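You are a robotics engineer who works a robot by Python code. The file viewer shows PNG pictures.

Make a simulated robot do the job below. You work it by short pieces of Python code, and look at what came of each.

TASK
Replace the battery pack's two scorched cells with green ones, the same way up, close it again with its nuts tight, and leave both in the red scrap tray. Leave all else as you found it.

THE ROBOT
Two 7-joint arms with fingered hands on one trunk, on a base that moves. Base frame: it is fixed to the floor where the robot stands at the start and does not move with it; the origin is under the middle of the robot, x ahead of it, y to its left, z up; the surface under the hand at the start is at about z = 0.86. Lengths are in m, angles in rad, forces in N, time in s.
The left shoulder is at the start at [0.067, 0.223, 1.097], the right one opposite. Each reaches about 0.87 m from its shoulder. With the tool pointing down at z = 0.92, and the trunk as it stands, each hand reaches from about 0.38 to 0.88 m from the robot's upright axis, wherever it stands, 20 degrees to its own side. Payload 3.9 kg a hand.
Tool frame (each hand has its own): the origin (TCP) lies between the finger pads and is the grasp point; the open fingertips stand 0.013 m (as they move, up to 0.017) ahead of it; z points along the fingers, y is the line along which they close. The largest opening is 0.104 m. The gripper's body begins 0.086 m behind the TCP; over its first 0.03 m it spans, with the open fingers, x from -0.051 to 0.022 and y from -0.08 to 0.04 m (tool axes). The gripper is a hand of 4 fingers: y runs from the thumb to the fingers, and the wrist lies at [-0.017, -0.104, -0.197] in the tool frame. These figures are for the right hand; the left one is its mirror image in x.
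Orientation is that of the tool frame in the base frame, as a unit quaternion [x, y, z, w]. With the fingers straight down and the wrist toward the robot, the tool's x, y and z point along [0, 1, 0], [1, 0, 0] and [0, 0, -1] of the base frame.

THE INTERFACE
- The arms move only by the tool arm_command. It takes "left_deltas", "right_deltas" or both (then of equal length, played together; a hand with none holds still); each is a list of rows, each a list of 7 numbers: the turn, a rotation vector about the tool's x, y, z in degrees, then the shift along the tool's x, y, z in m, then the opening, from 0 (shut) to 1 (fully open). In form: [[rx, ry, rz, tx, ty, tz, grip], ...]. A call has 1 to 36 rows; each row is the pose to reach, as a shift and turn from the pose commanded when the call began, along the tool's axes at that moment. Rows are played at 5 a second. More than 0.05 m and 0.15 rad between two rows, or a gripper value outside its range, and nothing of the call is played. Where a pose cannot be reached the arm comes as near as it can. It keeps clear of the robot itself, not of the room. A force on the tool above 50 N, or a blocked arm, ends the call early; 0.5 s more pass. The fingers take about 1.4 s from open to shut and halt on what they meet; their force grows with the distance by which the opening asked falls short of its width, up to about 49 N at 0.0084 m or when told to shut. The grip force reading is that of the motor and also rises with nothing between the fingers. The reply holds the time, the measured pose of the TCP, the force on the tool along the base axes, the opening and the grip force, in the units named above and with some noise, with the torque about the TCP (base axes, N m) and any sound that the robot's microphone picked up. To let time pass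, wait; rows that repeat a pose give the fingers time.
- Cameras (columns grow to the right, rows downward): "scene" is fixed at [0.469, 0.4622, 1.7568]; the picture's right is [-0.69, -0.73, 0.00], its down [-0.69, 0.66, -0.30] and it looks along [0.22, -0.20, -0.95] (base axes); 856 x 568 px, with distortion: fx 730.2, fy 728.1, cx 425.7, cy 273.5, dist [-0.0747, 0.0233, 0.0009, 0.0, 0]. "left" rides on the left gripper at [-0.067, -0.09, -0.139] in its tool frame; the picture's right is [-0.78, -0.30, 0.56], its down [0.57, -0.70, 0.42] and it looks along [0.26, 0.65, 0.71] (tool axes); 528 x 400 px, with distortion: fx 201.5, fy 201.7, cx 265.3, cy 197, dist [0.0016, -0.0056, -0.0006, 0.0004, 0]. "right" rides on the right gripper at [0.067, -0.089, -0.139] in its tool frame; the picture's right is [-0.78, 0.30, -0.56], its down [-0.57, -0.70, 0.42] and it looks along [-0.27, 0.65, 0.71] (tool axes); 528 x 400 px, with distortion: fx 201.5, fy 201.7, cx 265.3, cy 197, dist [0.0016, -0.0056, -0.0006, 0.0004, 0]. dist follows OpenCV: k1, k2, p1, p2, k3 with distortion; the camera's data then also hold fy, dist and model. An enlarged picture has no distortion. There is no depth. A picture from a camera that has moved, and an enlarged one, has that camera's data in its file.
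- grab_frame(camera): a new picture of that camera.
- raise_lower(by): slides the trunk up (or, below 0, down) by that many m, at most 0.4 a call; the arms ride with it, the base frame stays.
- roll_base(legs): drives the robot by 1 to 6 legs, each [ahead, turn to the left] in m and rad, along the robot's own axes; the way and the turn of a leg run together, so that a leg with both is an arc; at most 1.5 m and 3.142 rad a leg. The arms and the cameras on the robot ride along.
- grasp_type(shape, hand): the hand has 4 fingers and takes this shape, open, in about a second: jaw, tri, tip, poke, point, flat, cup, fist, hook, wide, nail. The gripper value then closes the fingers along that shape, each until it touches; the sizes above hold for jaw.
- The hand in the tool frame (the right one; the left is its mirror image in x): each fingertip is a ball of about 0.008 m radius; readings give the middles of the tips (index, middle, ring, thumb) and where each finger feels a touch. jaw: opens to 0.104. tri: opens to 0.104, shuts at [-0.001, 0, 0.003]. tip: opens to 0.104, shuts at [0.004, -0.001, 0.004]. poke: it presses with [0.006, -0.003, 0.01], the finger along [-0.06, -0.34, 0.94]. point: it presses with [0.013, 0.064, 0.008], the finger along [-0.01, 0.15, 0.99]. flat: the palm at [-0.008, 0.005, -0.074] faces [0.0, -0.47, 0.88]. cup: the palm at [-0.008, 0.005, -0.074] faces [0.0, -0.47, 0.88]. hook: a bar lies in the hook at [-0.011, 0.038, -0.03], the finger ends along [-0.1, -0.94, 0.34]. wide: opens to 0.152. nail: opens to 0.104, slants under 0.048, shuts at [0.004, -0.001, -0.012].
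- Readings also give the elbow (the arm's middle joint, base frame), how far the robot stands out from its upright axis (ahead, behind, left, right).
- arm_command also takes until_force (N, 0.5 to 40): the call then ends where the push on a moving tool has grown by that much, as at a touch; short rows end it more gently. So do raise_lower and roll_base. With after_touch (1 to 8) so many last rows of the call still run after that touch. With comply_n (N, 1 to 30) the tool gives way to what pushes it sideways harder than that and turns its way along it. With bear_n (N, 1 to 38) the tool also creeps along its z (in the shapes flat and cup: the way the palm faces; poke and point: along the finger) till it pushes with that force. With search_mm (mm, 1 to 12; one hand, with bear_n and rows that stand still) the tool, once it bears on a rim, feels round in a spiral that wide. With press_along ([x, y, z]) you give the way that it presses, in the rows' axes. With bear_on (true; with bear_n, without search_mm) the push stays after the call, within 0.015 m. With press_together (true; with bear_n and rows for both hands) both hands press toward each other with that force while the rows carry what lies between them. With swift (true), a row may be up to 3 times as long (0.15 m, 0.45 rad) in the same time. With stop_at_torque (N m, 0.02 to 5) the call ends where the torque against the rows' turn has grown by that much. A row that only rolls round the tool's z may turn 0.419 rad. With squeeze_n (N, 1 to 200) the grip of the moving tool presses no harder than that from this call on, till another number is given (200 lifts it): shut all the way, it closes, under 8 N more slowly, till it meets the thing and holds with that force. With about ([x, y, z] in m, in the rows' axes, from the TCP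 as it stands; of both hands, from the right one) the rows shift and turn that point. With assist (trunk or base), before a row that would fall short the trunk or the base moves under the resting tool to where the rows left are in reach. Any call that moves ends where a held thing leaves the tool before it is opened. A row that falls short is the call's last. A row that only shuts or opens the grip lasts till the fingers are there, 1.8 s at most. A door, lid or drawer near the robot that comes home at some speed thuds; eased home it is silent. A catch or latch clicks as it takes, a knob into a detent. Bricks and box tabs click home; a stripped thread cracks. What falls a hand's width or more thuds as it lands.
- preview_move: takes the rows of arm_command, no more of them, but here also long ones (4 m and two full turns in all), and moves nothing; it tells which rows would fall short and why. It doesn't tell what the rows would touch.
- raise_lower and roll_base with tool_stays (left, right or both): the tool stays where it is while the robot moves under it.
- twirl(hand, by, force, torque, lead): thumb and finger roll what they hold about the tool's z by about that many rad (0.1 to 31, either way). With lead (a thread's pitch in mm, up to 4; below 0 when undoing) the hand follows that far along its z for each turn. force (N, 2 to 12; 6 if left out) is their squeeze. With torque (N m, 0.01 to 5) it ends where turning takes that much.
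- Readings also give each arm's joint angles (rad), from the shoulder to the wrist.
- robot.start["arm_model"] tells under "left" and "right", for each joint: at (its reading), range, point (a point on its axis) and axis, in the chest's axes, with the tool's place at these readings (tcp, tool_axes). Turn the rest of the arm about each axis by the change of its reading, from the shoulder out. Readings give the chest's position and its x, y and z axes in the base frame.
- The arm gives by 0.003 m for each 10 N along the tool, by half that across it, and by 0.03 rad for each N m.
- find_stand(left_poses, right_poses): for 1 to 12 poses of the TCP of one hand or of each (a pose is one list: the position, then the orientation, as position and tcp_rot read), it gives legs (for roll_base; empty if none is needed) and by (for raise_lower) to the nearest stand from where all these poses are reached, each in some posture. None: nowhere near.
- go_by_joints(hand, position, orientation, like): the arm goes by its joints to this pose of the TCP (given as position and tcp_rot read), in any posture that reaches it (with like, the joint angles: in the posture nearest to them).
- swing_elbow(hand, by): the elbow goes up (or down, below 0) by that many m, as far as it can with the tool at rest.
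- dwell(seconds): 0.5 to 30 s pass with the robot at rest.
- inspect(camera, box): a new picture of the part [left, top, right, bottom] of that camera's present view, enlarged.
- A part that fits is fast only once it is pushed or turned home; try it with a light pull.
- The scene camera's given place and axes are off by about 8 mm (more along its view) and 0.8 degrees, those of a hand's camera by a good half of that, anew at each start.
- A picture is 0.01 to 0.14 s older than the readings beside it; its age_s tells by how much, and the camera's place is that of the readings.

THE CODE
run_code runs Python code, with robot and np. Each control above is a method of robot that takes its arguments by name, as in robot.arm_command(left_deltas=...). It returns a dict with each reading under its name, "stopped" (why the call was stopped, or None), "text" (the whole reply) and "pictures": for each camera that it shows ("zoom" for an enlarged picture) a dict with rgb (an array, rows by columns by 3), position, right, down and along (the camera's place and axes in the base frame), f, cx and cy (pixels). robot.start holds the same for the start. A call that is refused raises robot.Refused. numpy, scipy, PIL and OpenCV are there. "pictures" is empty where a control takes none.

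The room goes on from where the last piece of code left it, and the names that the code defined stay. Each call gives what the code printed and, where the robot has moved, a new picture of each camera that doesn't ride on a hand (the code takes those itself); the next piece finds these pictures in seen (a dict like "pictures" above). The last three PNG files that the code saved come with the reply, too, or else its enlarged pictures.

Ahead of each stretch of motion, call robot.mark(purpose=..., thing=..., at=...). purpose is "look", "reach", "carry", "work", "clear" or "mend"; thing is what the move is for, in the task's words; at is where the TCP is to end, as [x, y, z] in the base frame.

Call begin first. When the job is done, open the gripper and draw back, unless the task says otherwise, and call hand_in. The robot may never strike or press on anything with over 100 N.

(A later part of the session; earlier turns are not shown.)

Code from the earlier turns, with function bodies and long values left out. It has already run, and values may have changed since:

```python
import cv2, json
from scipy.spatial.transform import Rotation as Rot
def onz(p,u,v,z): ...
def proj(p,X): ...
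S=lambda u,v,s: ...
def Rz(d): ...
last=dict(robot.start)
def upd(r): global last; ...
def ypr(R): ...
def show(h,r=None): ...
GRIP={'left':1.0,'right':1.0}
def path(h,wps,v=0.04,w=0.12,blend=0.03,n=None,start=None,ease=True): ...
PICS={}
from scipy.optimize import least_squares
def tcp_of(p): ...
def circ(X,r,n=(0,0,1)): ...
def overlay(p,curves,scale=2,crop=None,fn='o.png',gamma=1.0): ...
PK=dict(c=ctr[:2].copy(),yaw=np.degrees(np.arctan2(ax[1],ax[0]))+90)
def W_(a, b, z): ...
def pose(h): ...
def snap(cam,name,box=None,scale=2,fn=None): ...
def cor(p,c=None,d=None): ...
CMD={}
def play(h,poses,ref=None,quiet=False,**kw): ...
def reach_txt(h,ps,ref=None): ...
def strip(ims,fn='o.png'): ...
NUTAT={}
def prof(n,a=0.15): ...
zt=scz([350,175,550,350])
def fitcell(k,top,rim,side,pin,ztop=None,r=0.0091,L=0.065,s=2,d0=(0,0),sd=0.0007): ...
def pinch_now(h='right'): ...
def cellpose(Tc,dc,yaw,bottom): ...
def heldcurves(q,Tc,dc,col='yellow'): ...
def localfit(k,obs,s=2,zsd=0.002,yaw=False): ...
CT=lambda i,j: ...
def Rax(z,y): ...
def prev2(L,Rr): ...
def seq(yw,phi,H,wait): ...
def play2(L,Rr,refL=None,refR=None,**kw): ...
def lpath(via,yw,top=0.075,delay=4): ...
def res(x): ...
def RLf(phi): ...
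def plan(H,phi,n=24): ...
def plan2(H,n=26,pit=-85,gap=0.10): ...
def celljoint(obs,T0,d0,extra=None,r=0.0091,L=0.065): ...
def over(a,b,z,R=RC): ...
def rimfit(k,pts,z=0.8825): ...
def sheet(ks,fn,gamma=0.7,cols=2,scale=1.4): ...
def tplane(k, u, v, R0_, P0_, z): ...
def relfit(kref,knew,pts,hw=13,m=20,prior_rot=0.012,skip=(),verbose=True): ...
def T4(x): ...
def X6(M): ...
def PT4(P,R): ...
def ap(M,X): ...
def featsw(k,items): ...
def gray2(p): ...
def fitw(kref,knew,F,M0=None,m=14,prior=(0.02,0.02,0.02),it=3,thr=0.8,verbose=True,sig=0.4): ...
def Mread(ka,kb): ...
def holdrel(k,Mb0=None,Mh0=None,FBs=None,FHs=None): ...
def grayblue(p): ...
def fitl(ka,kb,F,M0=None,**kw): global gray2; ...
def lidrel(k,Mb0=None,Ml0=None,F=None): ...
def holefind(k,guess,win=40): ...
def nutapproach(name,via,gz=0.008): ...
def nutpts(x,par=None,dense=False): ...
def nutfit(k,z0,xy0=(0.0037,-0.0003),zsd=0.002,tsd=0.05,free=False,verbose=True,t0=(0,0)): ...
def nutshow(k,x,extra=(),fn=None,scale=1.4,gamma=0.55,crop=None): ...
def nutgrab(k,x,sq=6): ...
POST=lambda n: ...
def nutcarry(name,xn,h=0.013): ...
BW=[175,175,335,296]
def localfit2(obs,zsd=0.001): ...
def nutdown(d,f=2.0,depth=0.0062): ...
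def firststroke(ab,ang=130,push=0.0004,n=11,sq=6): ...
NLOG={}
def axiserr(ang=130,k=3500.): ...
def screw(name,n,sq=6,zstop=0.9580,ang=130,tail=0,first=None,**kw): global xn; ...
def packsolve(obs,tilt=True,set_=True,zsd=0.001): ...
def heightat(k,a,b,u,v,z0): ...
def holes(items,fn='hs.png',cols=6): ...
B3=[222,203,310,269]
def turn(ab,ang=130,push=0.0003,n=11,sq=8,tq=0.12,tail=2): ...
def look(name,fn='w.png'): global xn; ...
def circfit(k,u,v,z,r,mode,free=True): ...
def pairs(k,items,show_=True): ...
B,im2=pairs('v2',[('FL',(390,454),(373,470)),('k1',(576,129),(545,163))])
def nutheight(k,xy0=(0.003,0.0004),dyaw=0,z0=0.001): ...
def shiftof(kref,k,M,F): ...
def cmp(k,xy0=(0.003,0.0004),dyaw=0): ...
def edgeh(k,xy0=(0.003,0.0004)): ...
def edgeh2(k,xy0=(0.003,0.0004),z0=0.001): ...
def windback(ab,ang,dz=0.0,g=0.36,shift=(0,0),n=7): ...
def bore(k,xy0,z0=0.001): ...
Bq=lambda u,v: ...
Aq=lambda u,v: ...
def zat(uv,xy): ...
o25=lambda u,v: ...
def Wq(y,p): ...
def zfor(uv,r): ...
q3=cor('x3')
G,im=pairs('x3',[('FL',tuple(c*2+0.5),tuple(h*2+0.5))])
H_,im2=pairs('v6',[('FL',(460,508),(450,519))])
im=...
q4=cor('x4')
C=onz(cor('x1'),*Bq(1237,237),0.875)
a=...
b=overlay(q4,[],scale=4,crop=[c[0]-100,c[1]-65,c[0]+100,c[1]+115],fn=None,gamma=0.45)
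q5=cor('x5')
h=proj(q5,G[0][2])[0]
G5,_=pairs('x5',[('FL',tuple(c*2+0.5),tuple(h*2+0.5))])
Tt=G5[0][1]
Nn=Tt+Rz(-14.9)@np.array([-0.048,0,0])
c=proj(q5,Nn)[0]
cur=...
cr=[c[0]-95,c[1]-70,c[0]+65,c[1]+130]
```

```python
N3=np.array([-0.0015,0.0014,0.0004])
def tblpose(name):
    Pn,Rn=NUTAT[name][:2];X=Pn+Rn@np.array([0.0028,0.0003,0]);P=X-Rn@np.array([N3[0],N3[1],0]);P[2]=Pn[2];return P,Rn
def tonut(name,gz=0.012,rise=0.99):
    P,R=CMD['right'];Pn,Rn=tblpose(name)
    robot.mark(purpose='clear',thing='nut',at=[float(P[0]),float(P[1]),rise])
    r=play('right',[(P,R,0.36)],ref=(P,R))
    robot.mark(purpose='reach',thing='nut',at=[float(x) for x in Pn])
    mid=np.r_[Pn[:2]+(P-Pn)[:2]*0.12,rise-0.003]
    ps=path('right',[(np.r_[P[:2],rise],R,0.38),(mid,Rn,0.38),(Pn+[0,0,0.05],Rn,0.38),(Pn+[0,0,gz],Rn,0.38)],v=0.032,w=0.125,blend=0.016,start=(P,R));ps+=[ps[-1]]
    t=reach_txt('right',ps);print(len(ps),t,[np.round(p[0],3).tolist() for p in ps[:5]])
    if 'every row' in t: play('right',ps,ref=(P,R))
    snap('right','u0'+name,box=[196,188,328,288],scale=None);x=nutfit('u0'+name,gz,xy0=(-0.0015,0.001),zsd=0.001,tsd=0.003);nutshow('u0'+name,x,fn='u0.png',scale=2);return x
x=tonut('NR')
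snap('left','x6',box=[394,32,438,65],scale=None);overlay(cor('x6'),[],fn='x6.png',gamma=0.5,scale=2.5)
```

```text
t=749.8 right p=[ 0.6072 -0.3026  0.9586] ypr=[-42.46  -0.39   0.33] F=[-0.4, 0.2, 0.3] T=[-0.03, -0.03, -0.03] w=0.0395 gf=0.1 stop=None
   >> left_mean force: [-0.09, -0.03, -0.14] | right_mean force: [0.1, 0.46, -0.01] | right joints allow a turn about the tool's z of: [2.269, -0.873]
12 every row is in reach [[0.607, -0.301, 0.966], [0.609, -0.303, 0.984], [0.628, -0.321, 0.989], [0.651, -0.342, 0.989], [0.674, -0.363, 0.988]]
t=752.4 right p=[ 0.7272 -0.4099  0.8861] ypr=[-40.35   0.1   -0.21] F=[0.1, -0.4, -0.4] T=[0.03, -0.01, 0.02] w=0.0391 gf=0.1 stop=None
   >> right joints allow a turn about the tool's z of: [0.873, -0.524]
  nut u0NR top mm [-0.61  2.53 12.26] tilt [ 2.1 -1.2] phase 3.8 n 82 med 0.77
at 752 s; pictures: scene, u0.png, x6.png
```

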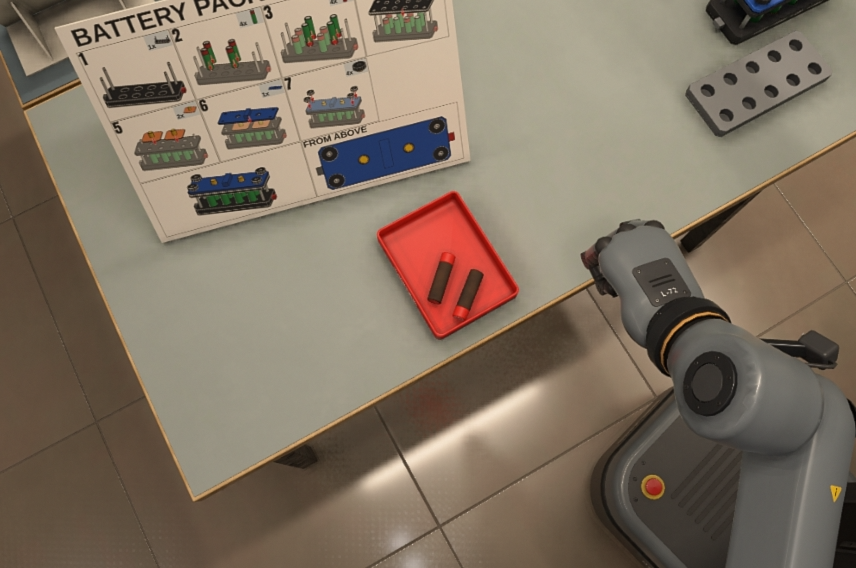

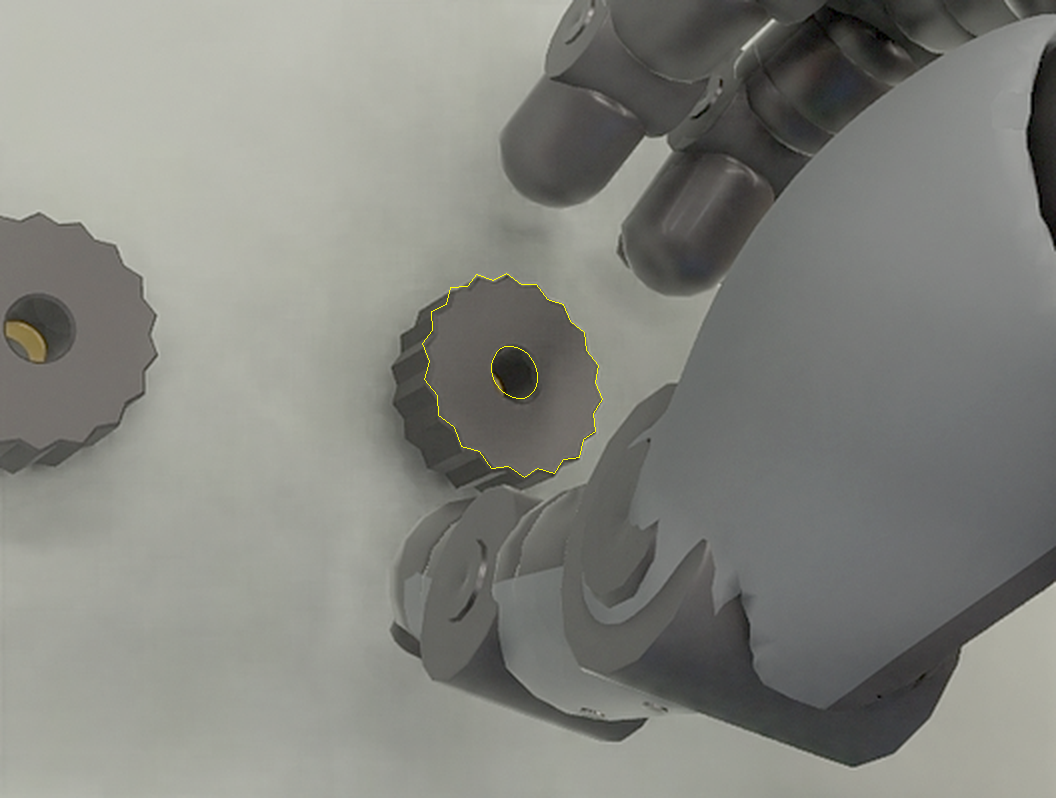

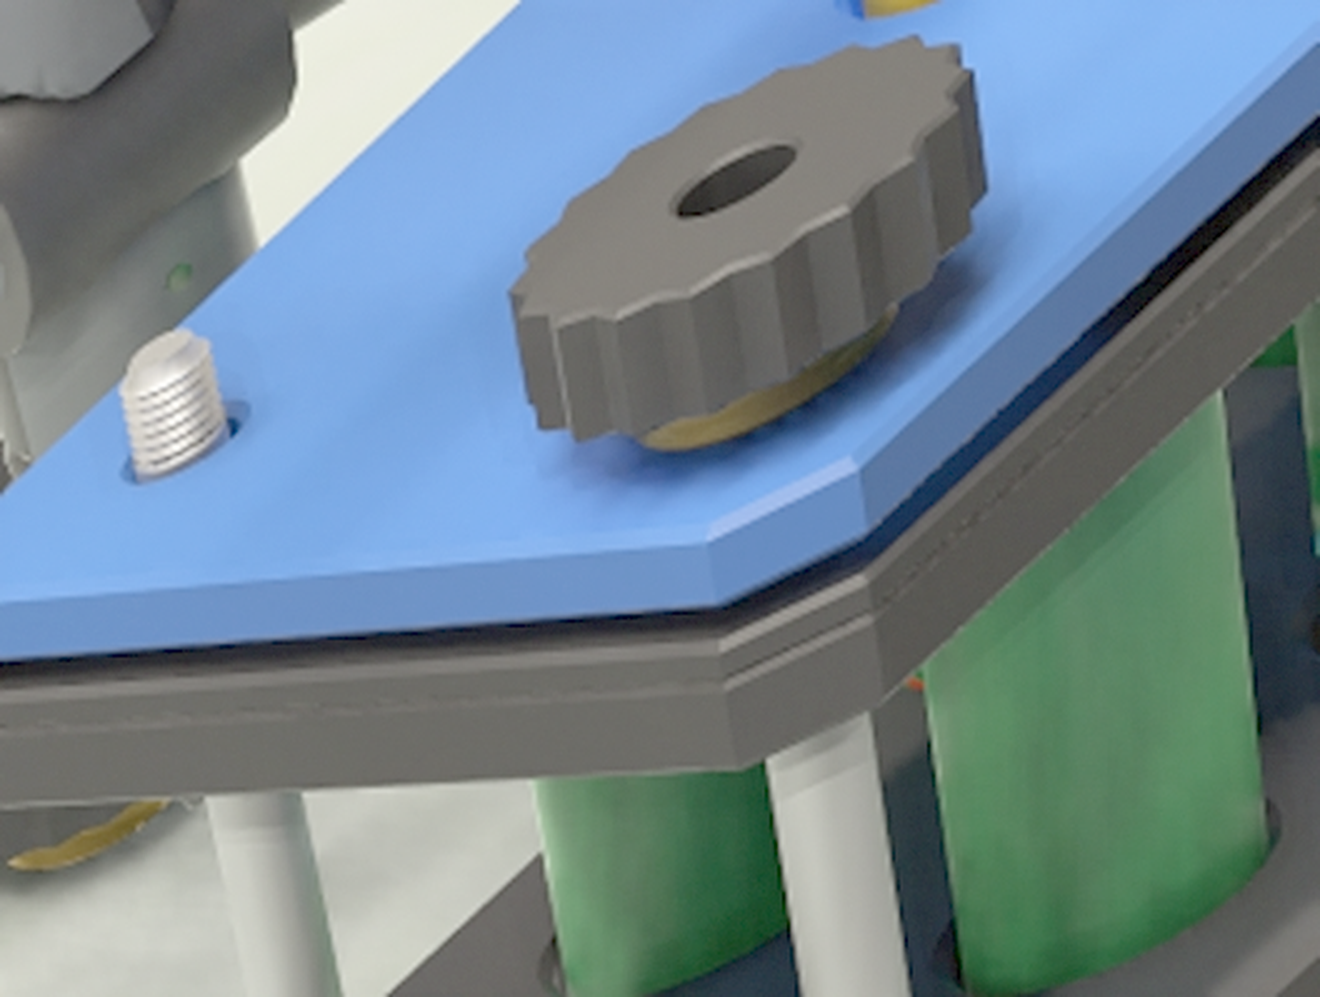

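```python
NG=np.array([-0.0018,0.0015,0.0008])
nutgrab('u0NR',x,sq=9);print(last['right_fingertips'])
snap('right','u1NR',box=B3,scale=None);xn=nutfit('u1NR',0.001,xy0=(-0.0015,0.0015),zsd=0.002)
print(PK,POST('NR'))
nutcarry('NR',xn,h=0.014)
snap('right','u2NR',box=BW,scale=None);snap('right','u2zNR',box=B3,scale=None)
xn=nutfit('u2zNR',0.001,xy0=(-0.0015,0.0015),zsd=0.002);P,R=pose('right')
nutshow('u2NR',xn,extra=[(circ(R.T@(POST(n)-P),0.002,R.T@[0,0,1.]),'red') for n in('NR','FR')],fn='u2.png',scale=2);nutshow('u2zNR',xn,fn='u2z.png',scale=2)
```

```text
t=754.8 right p=[ 0.7279 -0.4106  0.8731] ypr=[-40.31   0.2   -0.16] F=[0.5, 0.0, 0.2] T=[0.03, 0.03, 0.02] w=0.0227 gf=9.3 stop=None
   >> left_mean force: [-0.07, -0.1, 0.16] | right_mean force: [0.1, 0.19, -0.09] | right_touch: [[0.006, 0.0141, 0.0036], [-0.0076, 0.0135, 0.0022], -, [-0.0002, -0.0094, 0.0018]] | right joints allow a turn about the tool's z of: [0.873, -0.524]
   tips [0.0074 0.0191 0.0035] [ 0.0005 -0.0149  0.0026] dist 0.0347 mid [0.004  0.0021 0.003 ] touch [[0.006, 0.0141, 0.0036], [-0.0076, 0.0135, 0.0022], None, [-0.0002, -0.0094, 0.0018]]
[[0.0074, 0.0191, 0.0035], [-0.0111, 0.0178, 0.0032], [-0.0306, -0.007, -0.0603], [0.0005, -0.0149, 0.0026]]
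  nut u1NR top mm [-1.48  3.55  0.35] tilt [1.2 0.2] phase 5.0 n 52 med 0.43 
{'c': array([ 0.6081, -0.3877]), 'yaw': np.float64(-14.78312691334553)} [ 0.5645 -0.459   0.9537]
14 every row is in reach
t=757.7 right p=[ 0.5607 -0.4563  0.9812] ypr=[-15.44   0.18   0.14] F=[0.3, 0.6, -0.3] T=[-0.03, 0.02, 0.02] w=0.0205 gf=9.4 stop=None
   >> left_mean force: [0.13, 0.06, 0.36] | right_mean force: [-0.5, 0.13, -0.07] | right_touch: [[0.0047, 0.0137, 0.0042], [-0.0078, 0.0126, 0.0024], -, [0.002, -0.009, 0.0018]] | right joints allow a turn about the tool's z of: [2.618, 0.0]
   tips [0.0074 0.0191 0.0035] [ 0.0005 -0.0149  0.0026] dist 0.0347 mid [0.004  0.0021 0.003 ] touch [[0.0047, 0.0137, 0.0042], [-0.0078, 0.0126, 0.0024], None, [0.002, -0.009, 0.0018]]
  nut u2zNR top mm [-1.48  3.28  0.68] tilt [ 1.2 -0.7] phase 5.9 n 60 med 0.44
at 758 s; pictures: scene, u2.png, u2z.png
```

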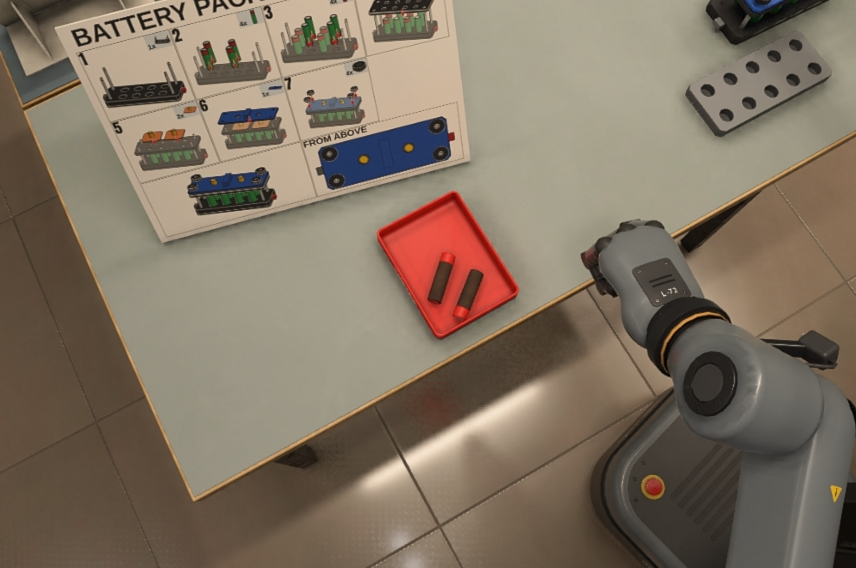

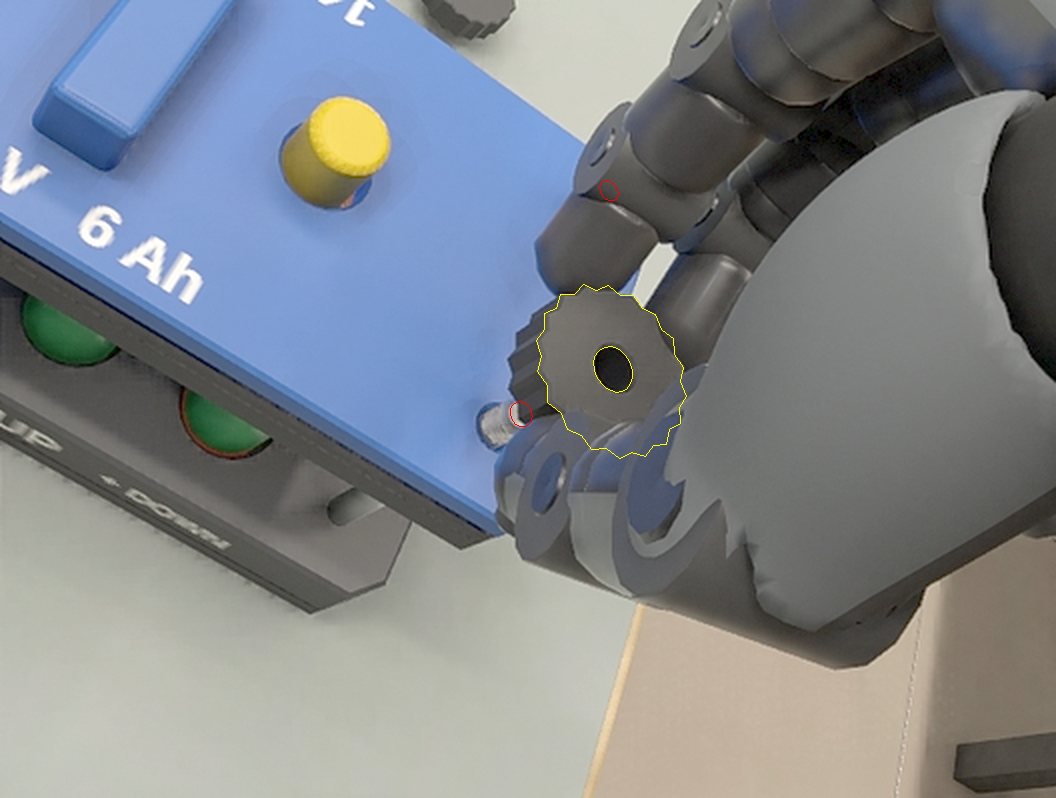

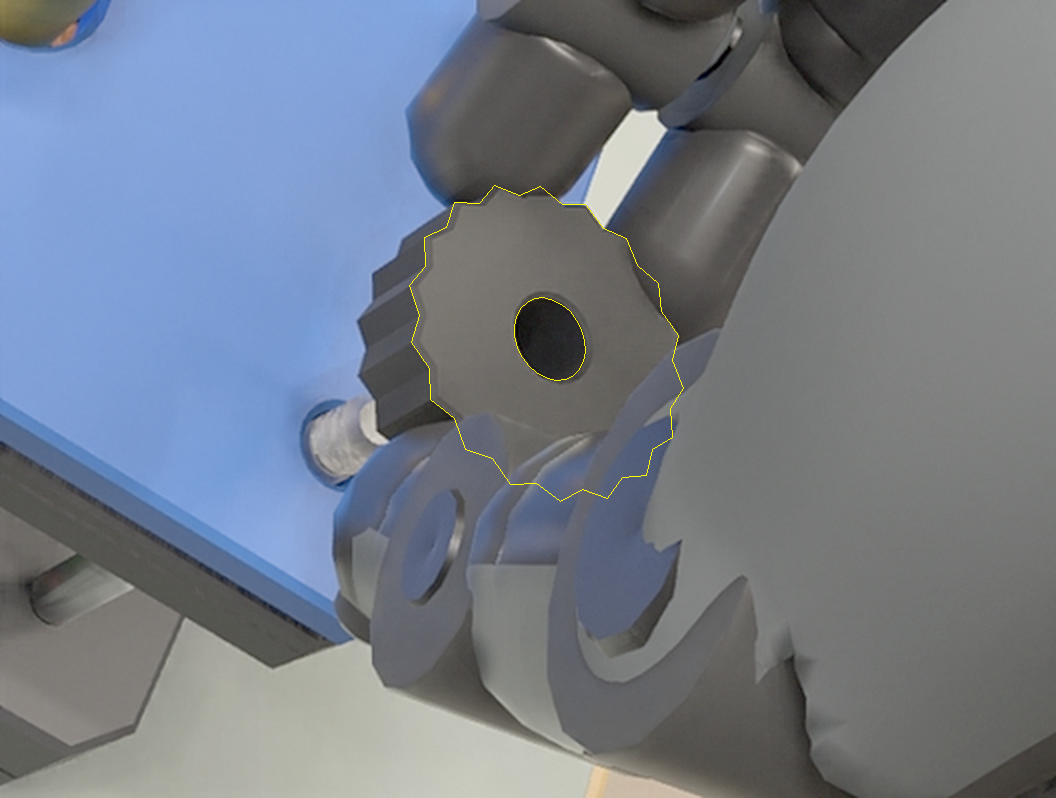

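```python
X=POST('NR')
off=localfit2([('u2zNR',X,380,422,0.001),('u2zNR',np.r_[X[:2],0.8825],52,601,0.002),('u2NR',W_(0.034,0,0.9559),350,135,0.004),('u2zNR',np.r_[X[:2],0.9463],340,445,0.003)])
P,R=pose('right');nb_=P+R@(xn[:3]+[0.0004,-0.0004,0]+Rot.from_rotvec([xn[3]*.5,xn[4]*.5,0]).as_matrix()@[0,0,0.0145]);d=X+off-nb_;print('d',np.round(d*1000,2))
nutdown(d,f=3.5,depth=0.0078)
snap('right','u3NR',box=B3,scale=None);xn=nutfit('u3NR',0.001,xy0=(-0.0015,0.003),zsd=0.002);P,R=pose('right');print(P+R@xn[:3]);nutshow('u3NR',xn,fn='u3.png',scale=2)
```

```text
offset mm [-0.02 -0.03 -0.23] yaw -0.05 [ 0.5 -0.  -0.9 -0.1 -0.5  0.4 -0.1 -0.1 -0.2 -0.2]
d [  1.46  -0.91 -12.54]
t=760.4 right p=[ 0.563  -0.4578  0.9626] ypr=[-15.43   0.2    0.3 ] F=[-0.3, -0.6, 1.8] T=[-0.02, -0.04, -0.05] w=0.0204 gf=9.5 stop=stopped in row 9 (right hand): the force on the tool changed by as much as was asked; the commanded pose now lies on the row's line, as far along as the tool got
   >> right_touch: [[0.0051, 0.0149, 0.0039], [-0.008, 0.0125, 0.0028], -, [0.0013, -0.0088, 0.0024]] | right joints allow a turn about the tool's z of: [2.793, 0.0] | stopped in row 9 (right hand): the force on the tool changed by as much as was asked; the commanded pose now lies on the row's line, as far along as the tool got
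   tips [0.0074 0.0191 0.0035] [-0.0001 -0.0153  0.0012] dist 0.0353 mid [0.0037 0.0019 0.0024] touch [[0.0051, 0.0149, 0.0039], [-0.008, 0.0125, 0.0028], None, [0.0013, -0.0088, 0.0024]]
   went down 18.6 of which over the tip 6.1
  nut u3NR top mm [-1.71  3.85  1.  ] tilt [-0.  -0.4] phase 6.2 n 58 med 0.43 
[ 0.5663 -0.4605  0.9616]
at 760 s; pictures: scene, u3.png
```

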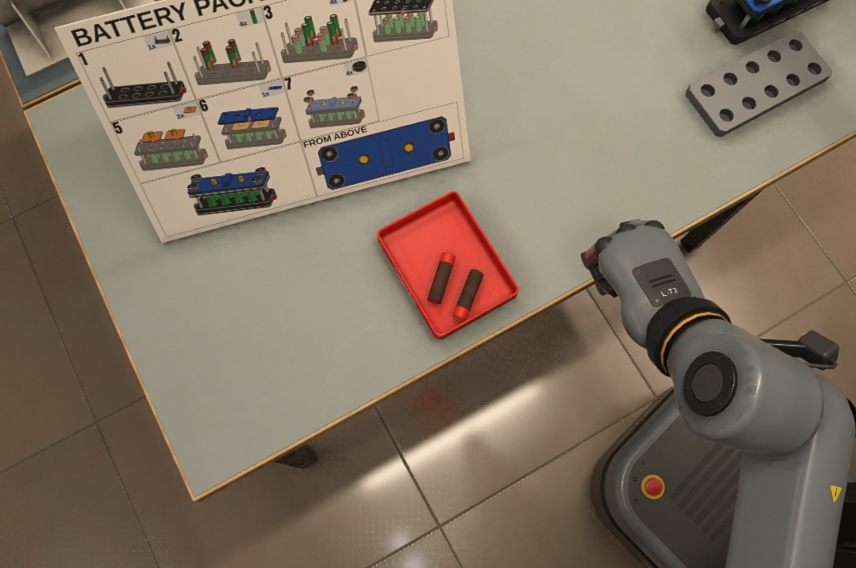

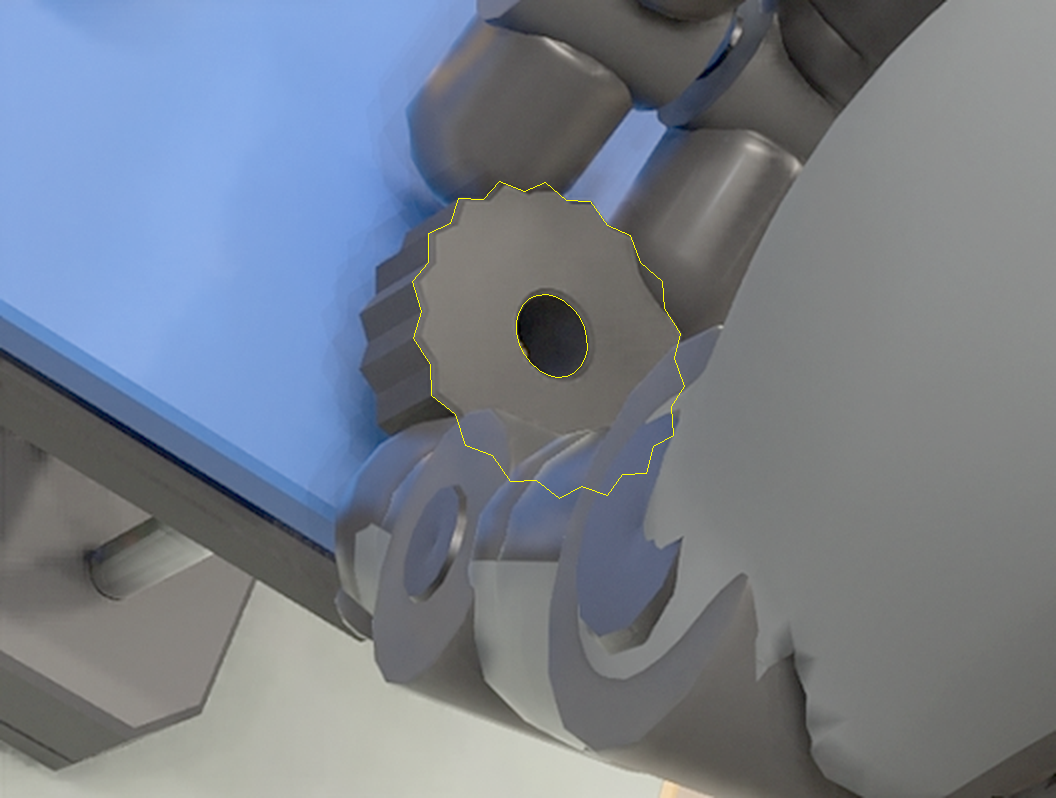

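```python
sheet(['s1NR','s1FL','b1','b2'],'s1.png',gamma=0.55,scale=1.4)
```

```text
at 760 s; pictures: s1.png
```

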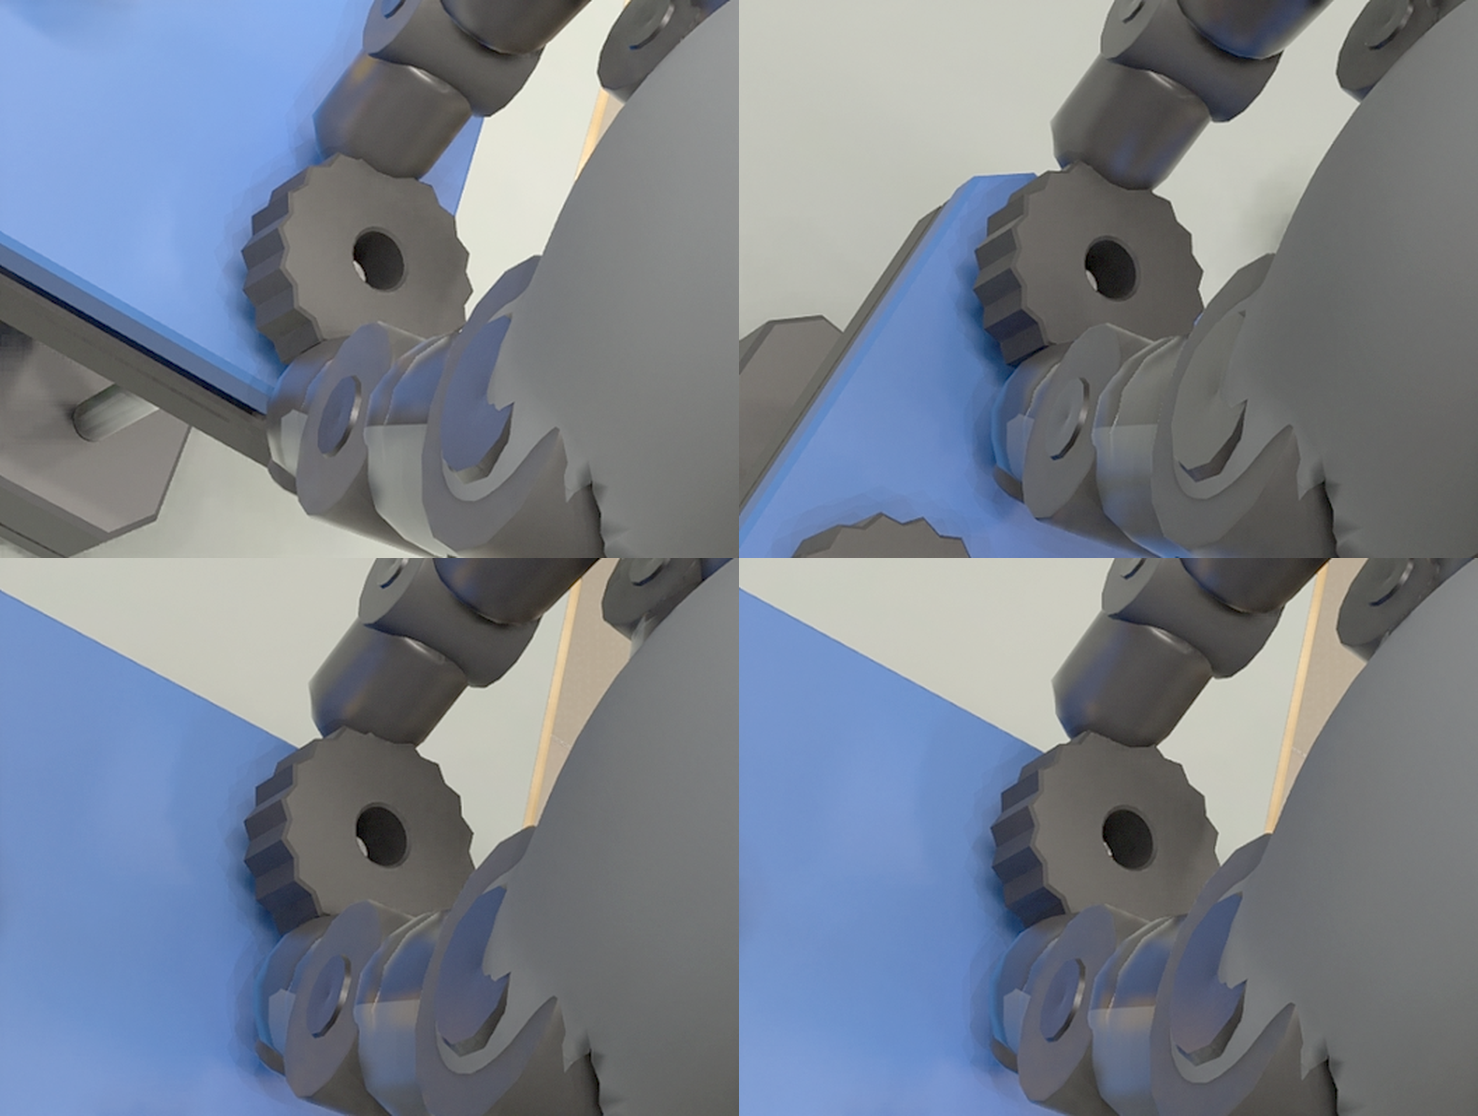

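```python
robot.mark(purpose='work',thing='nut',at=[float(x) for x in CMD['right'][0]])
AB=np.array([-0.0011,0.0031])
turn(AB,ang=128,push=0.0005,n=10,sq=9,tq=0.16,tail=2)
k=look('NR',fn=None);xa=xn.copy();print(axiserr(128))
nutshow(k,xn,fn='w.png',scale=2)
```

```text
t=763.0 right p=[ 0.5682 -0.4596  0.9625] ypr=[-143.23   -0.15   -0.05] F=[-0.1, -0.8, 1.0] T=[0.02, 0.01, 0.04] w=0.0203 gf=9.2 stop=None
   >> left_mean force: [-0.02, 0.19, 0.0] | right_mean force: [-0.42, -0.79, 1.08] | right_touch: [[0.006, 0.0134, 0.0039], [-0.0078, 0.0126, 0.0032], -, [0.0007, -0.008, 0.0022]] | right joints allow a turn about the tool's z of: [0.524, -2.269]
   [[0.0074, 0.0191, 0.0035], [-0.0111, 0.0178, 0.0032], [-0.0301, -0.0045, -0.0641], [-0.0001, -0.0158, 0.0022]]
  nut wNR0 top mm [-1.2   3.37  0.35] tilt [ 0.6 -0.1] phase 3.8 n 57 med 0.35 
      world [ 0.5648 -0.4607  0.9622]
(array([-0.0001, -0.0001]), np.float64(0.8947066558375432))
at 763 s; pictures: scene, w.png
```

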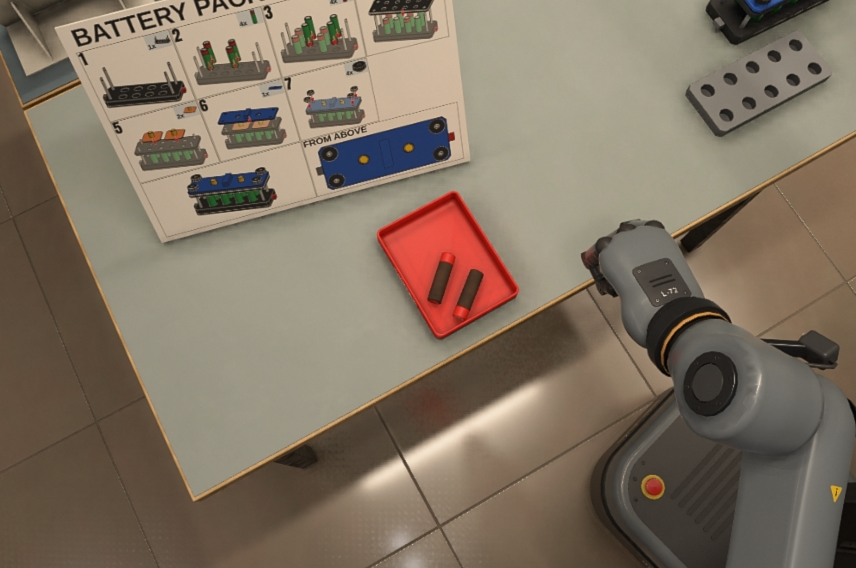

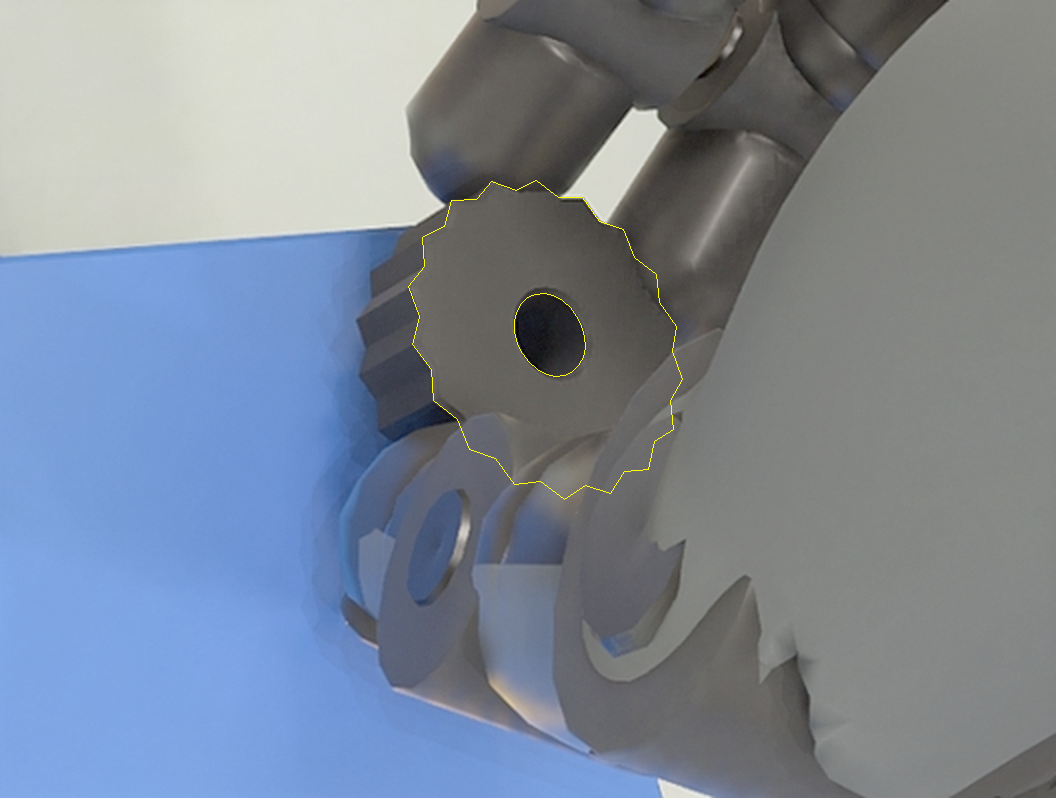

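```python
def cycle3(ang=128,dz=-0.00036,sq=12,nb=7,nf=8,g=0.34,shift=(0,0),tq=0.16):
    P,R=CMD['right'];s=R.T@np.array([shift[0],shift[1],dz]);s=list(map(float,s))
    rows=[[0,0,0,0,0,0,g],[0,0,-4.0,*s,g]]+[[0,0,float(-4-(ang-4)*t),*s,g] for t in prof(nb)]
    rows+=[[0,0,float(-ang),*s,0.0]]+[[0,0,float(-ang+ang*t),*s,0.0] for t in prof(nf)]
    ab=np.array([AB[0],AB[1],0.0])
    r=upd(robot.arm_command(right_deltas=rows,about=list(map(float,ab)),squeeze_n=sq,stop_at_torque=tq));GRIP['right']=0.0
    CMD['right']=(P+R@np.array(s),R) if not r['stopped'] else pose('right');show('right');return r
def screw3(name,n,ang=128,sq=12,tq=0.16,nf=8):
    for i in range(n):
        P,R=pose('right');e,f=axiserr(ang);e=e*(0 if f<1.3 else 0.85 if f<3.5 else 1.2)
        ez=-(xn[2]-0.0006);dz=np.clip(ez*0.6,-0.0006,0.0006) if abs(ez)>0.0007 else 0
        dz=max(dz-0.00036,0.9592-min(P[2],CMD['right'][0][2]+0.001));dz=min(dz,0.0005)
        r=cycle3(ang,dz,sq,shift=e,tq=tq,nf=nf);k=look(name,fn=None)
        print('      shifted',np.round(e*1000,1),round(dz*1000,1),'angle on pack',round((np.degrees(xn[5])-ypr(pose('right')[1])[0]+PK['yaw'])%20,1))
        if r['stopped'] or np.linalg.norm(xn[:2]-AB)>0.0035: break
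    nutshow(k,xn,fn='w.png',scale=2);return r
def look(name,fn='w.png'):
    global xn
    k=f'w{name}{len(NLOG.setdefault(name,[]))}';snap('right',k,box=B3,scale=None);xn=nutfit(k,0.001,xy0=(-0.0015,0.003),zsd=0.002);P,R=pose('right');Wn=P+R@xn[:3];NLOG[name].append((k,xn,Wn));print('      world',Wn)
    if fn: nutshow(k,xn,fn=fn,scale=2)
    return k
r=screw3('NR',4)
```

```text
t=769.1 right p=[ 0.567  -0.459   0.9611] ypr=[-143.75   -0.2     0.1 ] F=[1.3, -2.9, -0.3] T=[-0.01, 0.01, 0.01] w=0.0168 gf=12.1 stop=None
  nut wNR1 top mm [-1.97  2.98 -0.32] tilt [ 0.4 -0. ] phase 7.6 n 61 med 0.56 
      world [ 0.5634 -0.4592  0.9614]
      shifted [-0. -0.] -0.4 angle on pack 16.5
t=776.0 right p=[ 0.5672 -0.4597  0.9626] ypr=[-143.85   -0.21   -0.15] F=[-1.8, -1.5, -0.4] T=[-0.04, -0.02, 0.02] w=0.0194 gf=12.1 stop=None
  nut wNR2 top mm [-2.85  2.05 -0.31] tilt [0.7 0.1] phase 9.4 n 58 med 0.4 
      world [ 0.5639 -0.4586  0.9629]
      shifted [-0.  -0.4] 0.2 angle on pack 18.5
t=782.2 right p=[ 0.5659 -0.459   0.963 ] ypr=[-143.64   -0.26    0.  ] F=[-3.7, -0.3, 0.4] T=[-0.02, 0.03, -0.02] w=0.0182 gf=11.9 stop=None
  nut wNR3 top mm [-1.68  3.36  2.26] tilt [ 0.3 -0.6] phase 14.1 n 59 med 0.5 
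      world [ 0.5622 -0.4596  0.9608]
      shifted [-0.3 -0.1] 0.2 angle on pack 2.9
t=788.5 right p=[ 0.5656 -0.4587  0.9612] ypr=[-143.59   -0.     -0.26] F=[-1.8, 0.1, -0.1] T=[-0.03, 0.01, -0.01] w=0.019 gf=12.4 stop=None
  nut wNR4 top mm [-1.33  2.8  -0.14] tilt [0.5 0. ] phase 0.4 n 59 med 0.44 
      world [ 0.5626 -0.4593  0.9613]
      shifted [-0.7  0.3] -1.0 angle on pack 9.2
at 788 s; pictures: scene, w.png
```

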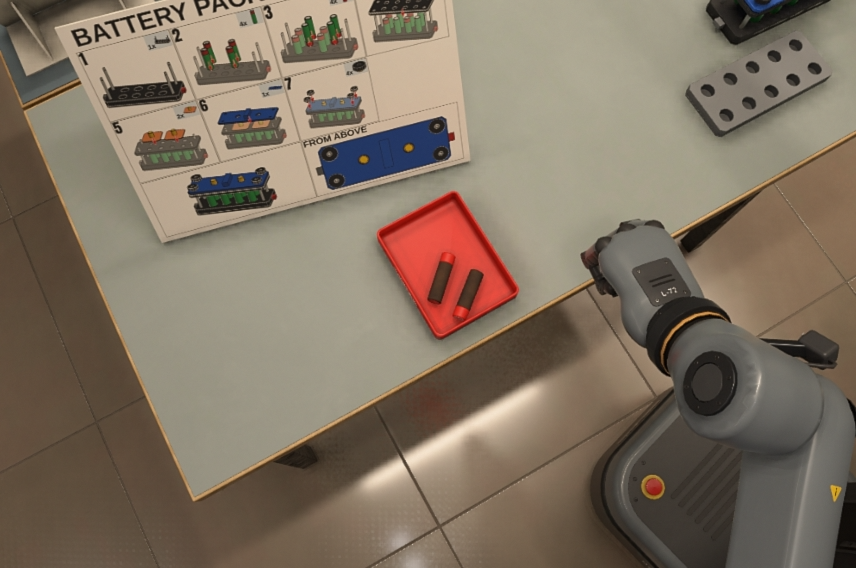

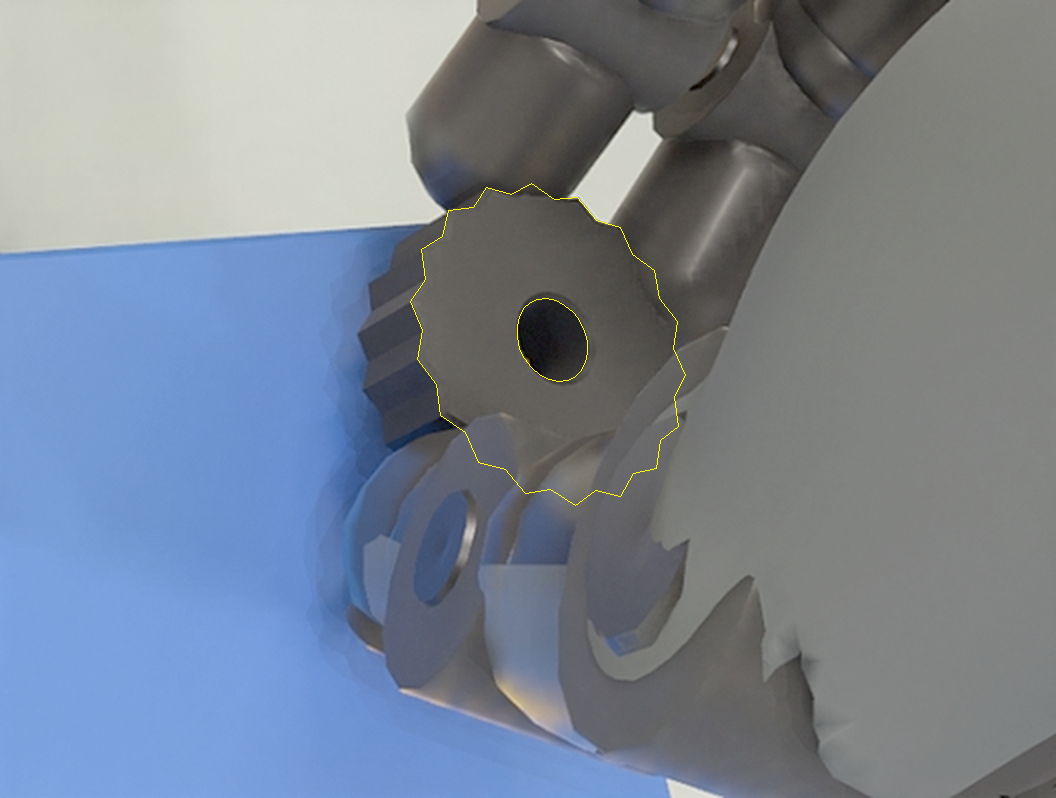

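```python
def hgt(name,other,k=None,x=None,show_=False):
    if k is None: k='hg';snap('right',k,box=[150,180,310,301],scale=None)
    x=xn if x is None else x
    q=cor(k);P,R=tcp_of(PICS[k]);o=q['position'];dn=P+R@x[:3]-o
    g=o+dn*(0.960-o[2])/dn[2]+(POST(other)-POST(name));g[2]=0.9537
    a=cv2.GaussianBlur(np.asarray(PICS[k]['rgb']).astype(np.float32)[...,0],(0,0),2.5);c=np.round(proj(q,g)[0]).astype(int);w=a[max(0,c[1]-14):c[1]+15,max(0,c[0]-14):c[0]+15];j=np.unravel_index(w.argmax(),w.shape);c=np.array([max(0,c[0]-14)+j[1],max(0,c[1]-14)+j[0]])
    Tt,rt,nt=circfit(k,*(c*2+0.5),0.9537,0.002,'tip')
    f=lambda z:np.linalg.norm((o+dn*(z-o[2])/dn[2]-Tt)[:2])-0.048
    z=least_squares(lambda z:f(z[0]),[0.96],x_scale=1e-3).x[0];N=o+dn*(z-o[2])/dn[2];dd=(Tt-N)*(1 if name[0]=='N' else -1)
    yaw=np.degrees(np.arctan2(dd[1],dd[0]));print('      top over post tip mm',round((z-0.9537)*1000,2),'pack yaw',round(yaw,2),'tip fit',round(rt*1000,2),nt,'nut top in tool z',round((R.T@(N-P))[2]*1000,2));return z,yaw,N
hgt('NL','FL','gNL',nutfit('gNL',0.019,verbose=False));hgt('NR','FR','g0',nutfit('g0',0.019,verbose=False));hgt('NL','FL','v2',nutfit('wNL12',0.003,xy0=(0.0166,-0.0101),verbose=False));hgt('NL','FL','v6',NLOG['NL'][14][1])
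hgt('NR','FR')
```

```text
top over post tip mm 4.9 pack yaw -12.51 tip fit 1.98 72 nut top in tool z 18.81
      top over post tip mm 5.11 pack yaw -12.43 tip fit 1.98 72 nut top in tool z 19.09
      top over post tip mm 4.69 pack yaw -17.04 tip fit 1.96 72 nut top in tool z 3.21
      top over post tip mm 6.38 pack yaw -15.09 tip fit 1.99 72 nut top in tool z 2.23
      top over post tip mm 8.23 pack yaw -15.52 tip fit 1.97 72 nut top in tool z -0.72
at 788 s; pictures: 655_zoom.png
```

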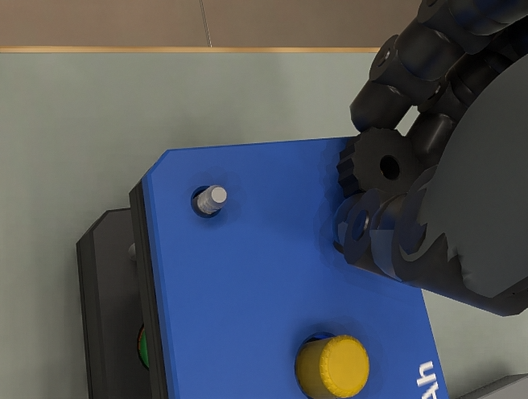

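```python
OTHER=dict(NL='FL',NR='FR',FL='NL',FR='NR')
def screw3(name,n,ang=128,sq=12,tq=0.16,nf=8,meas=True):
    global zt
    for i in range(n):
        P,R=pose('right');e,f=axiserr(ang);e=e*(0 if f<1.3 else 0.85 if f<3.5 else 1.2)
        ez=-(zt-0.0);dz=np.clip(ez*0.5,-0.0005,0.0005) if abs(ez)>0.0008 else 0
        dz=max(dz-0.00035,0.9594-min(P[2],CMD['right'][0][2]+0.001));dz=min(dz,0.0005)
        r=cycle3(ang,dz,sq,shift=e,tq=tq,nf=nf);k=look(name,fn=None);zt=xn[2]-0.0005
        if meas and not r['stopped']:
            try: z,yaw,N=hgt(name,OTHER[name]);zt=pose('right')[0][2]-z;PK['yaw']=yaw
            except Exception as ex: print(ex)
        print('      shifted',np.round(e*1000,1),round(dz*1000,1),'angle on pack',round((np.degrees(xn[5])-ypr(pose('right')[1])[0]+PK['yaw'])%20,1))
        if r['stopped'] or np.linalg.norm(xn[:2]-AB)>0.0035: break
    nutshow(k,xn,fn='w.png',scale=2);return r
zt=-0.0007
r=screw3('NR',6)
```

```text
t=795.1 right p=[ 0.566  -0.4587  0.9614] ypr=[-143.49   -0.05   -0.36] F=[-0.6, -0.4, 0.3] T=[-0.03, 0.01, 0.03] w=0.0188 gf=12.4 stop=None
  nut wNR5 top mm [-1.89  3.62  1.13] tilt [ 0.4 -0. ] phase 6.1 n 62 med 0.32 
      world [ 0.562  -0.4593  0.9603]
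      top over post tip mm 7.89 pack yaw -15.45 tip fit 1.97 72 nut top in tool z -0.18
      shifted [-0.2  0.1] -0.3 angle on pack 14.2
t=801.4 right p=[ 0.5652 -0.4605  0.9613] ypr=[-143.64   -0.1    -0.46] F=[-3.4, -2.9, 0.5] T=[-0.01, 0.07, 0.05] w=0.0179 gf=12.4 stop=None
  nut wNR6 top mm [-3.27  2.27  1.51] tilt [ 0.3 -0. ] phase 8.3 n 54 med 0.35 
      world [ 0.5614 -0.4592  0.9598]
      top over post tip mm 7.57 pack yaw -16.4 tip fit 1.98 72 nut top in tool z 0.06
      shifted [-0. -0.] -0.3 angle on pack 15.5
t=807.1 right p=[ 0.5655 -0.4582  0.961 ] ypr=[-143.74   -0.41   -0.05] F=[-3.2, 0.1, -0.4] T=[-0.08, 0.03, 0.02] w=0.0166 gf=12.0 stop=None
  nut wNR7 top mm [-1.35  2.52  1.01] tilt [ 0.7 -0.1] phase 9.6 n 54 med 0.36 
      world [ 0.5627 -0.4586  0.96  ]
      top over post tip mm 7.17 pack yaw -16.2 tip fit 1.95 72 nut top in tool z 0.15
      shifted [-0.8 -0.2] -0.3 angle on pack 17.1
t=813.5 right p=[ 0.5673 -0.4589  0.9597] ypr=[-143.33   -0.21   -0.15] F=[-1.3, 1.4, -0.6] T=[-0.01, 0.05, 0.01] w=0.0183 gf=12.3 stop=None
  nut wNR8 top mm [-1.05  3.52  0.96] tilt [ 0.3 -0.4] phase 12.5 n 54 med 0.29 
      world [ 0.5638 -0.4602  0.9588]
      top over post tip mm 6.71 pack yaw -15.68 tip fit 1.95 72 nut top in tool z -0.7
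      shifted [-0.4  0.2] -0.3 angle on pack 0.2
t=819.9 right p=[ 0.5657 -0.4599  0.9593] ypr=[-143.59   -0.26   -0.26] F=[-0.5, -2.4, -0.2] T=[0.0, 0.01, 0.05] w=0.0176 gf=12.1 stop=None
  nut wNR9 top mm [-2.52  2.49  0.98] tilt [ 0.4 -0.1] phase 15.9 n 57 med 0.36 
      world [ 0.5622 -0.4593  0.9583]
      top over post tip mm 6.27 pack yaw -16.28 tip fit 1.96 72 nut top in tool z -0.65
      shifted [-0.1  0.2] -0.3 angle on pack 3.2
t=826.0 right p=[ 0.564  -0.4594  0.9601] ypr=[-143.49   -0.1     0.05] F=[-1.4, -2.1, 0.9] T=[0.0, -0.01, 0.03] w=0.0192 gf=8.2 stop=None
  nut wNR10 top mm [-1.85  1.66  0.15] tilt [1.  0.4] phase 16.5 n 56 med 0.63 
      world [ 0.5616 -0.4589  0.96  ]
      top over post tip mm 5.98 pack yaw -16.24 tip fit 1.97 72 nut top in tool z 0.43
      shifted [-0.2 -0.3] 0.1 angle on pack 3.7
at 826 s; pictures: scene, w.png
```

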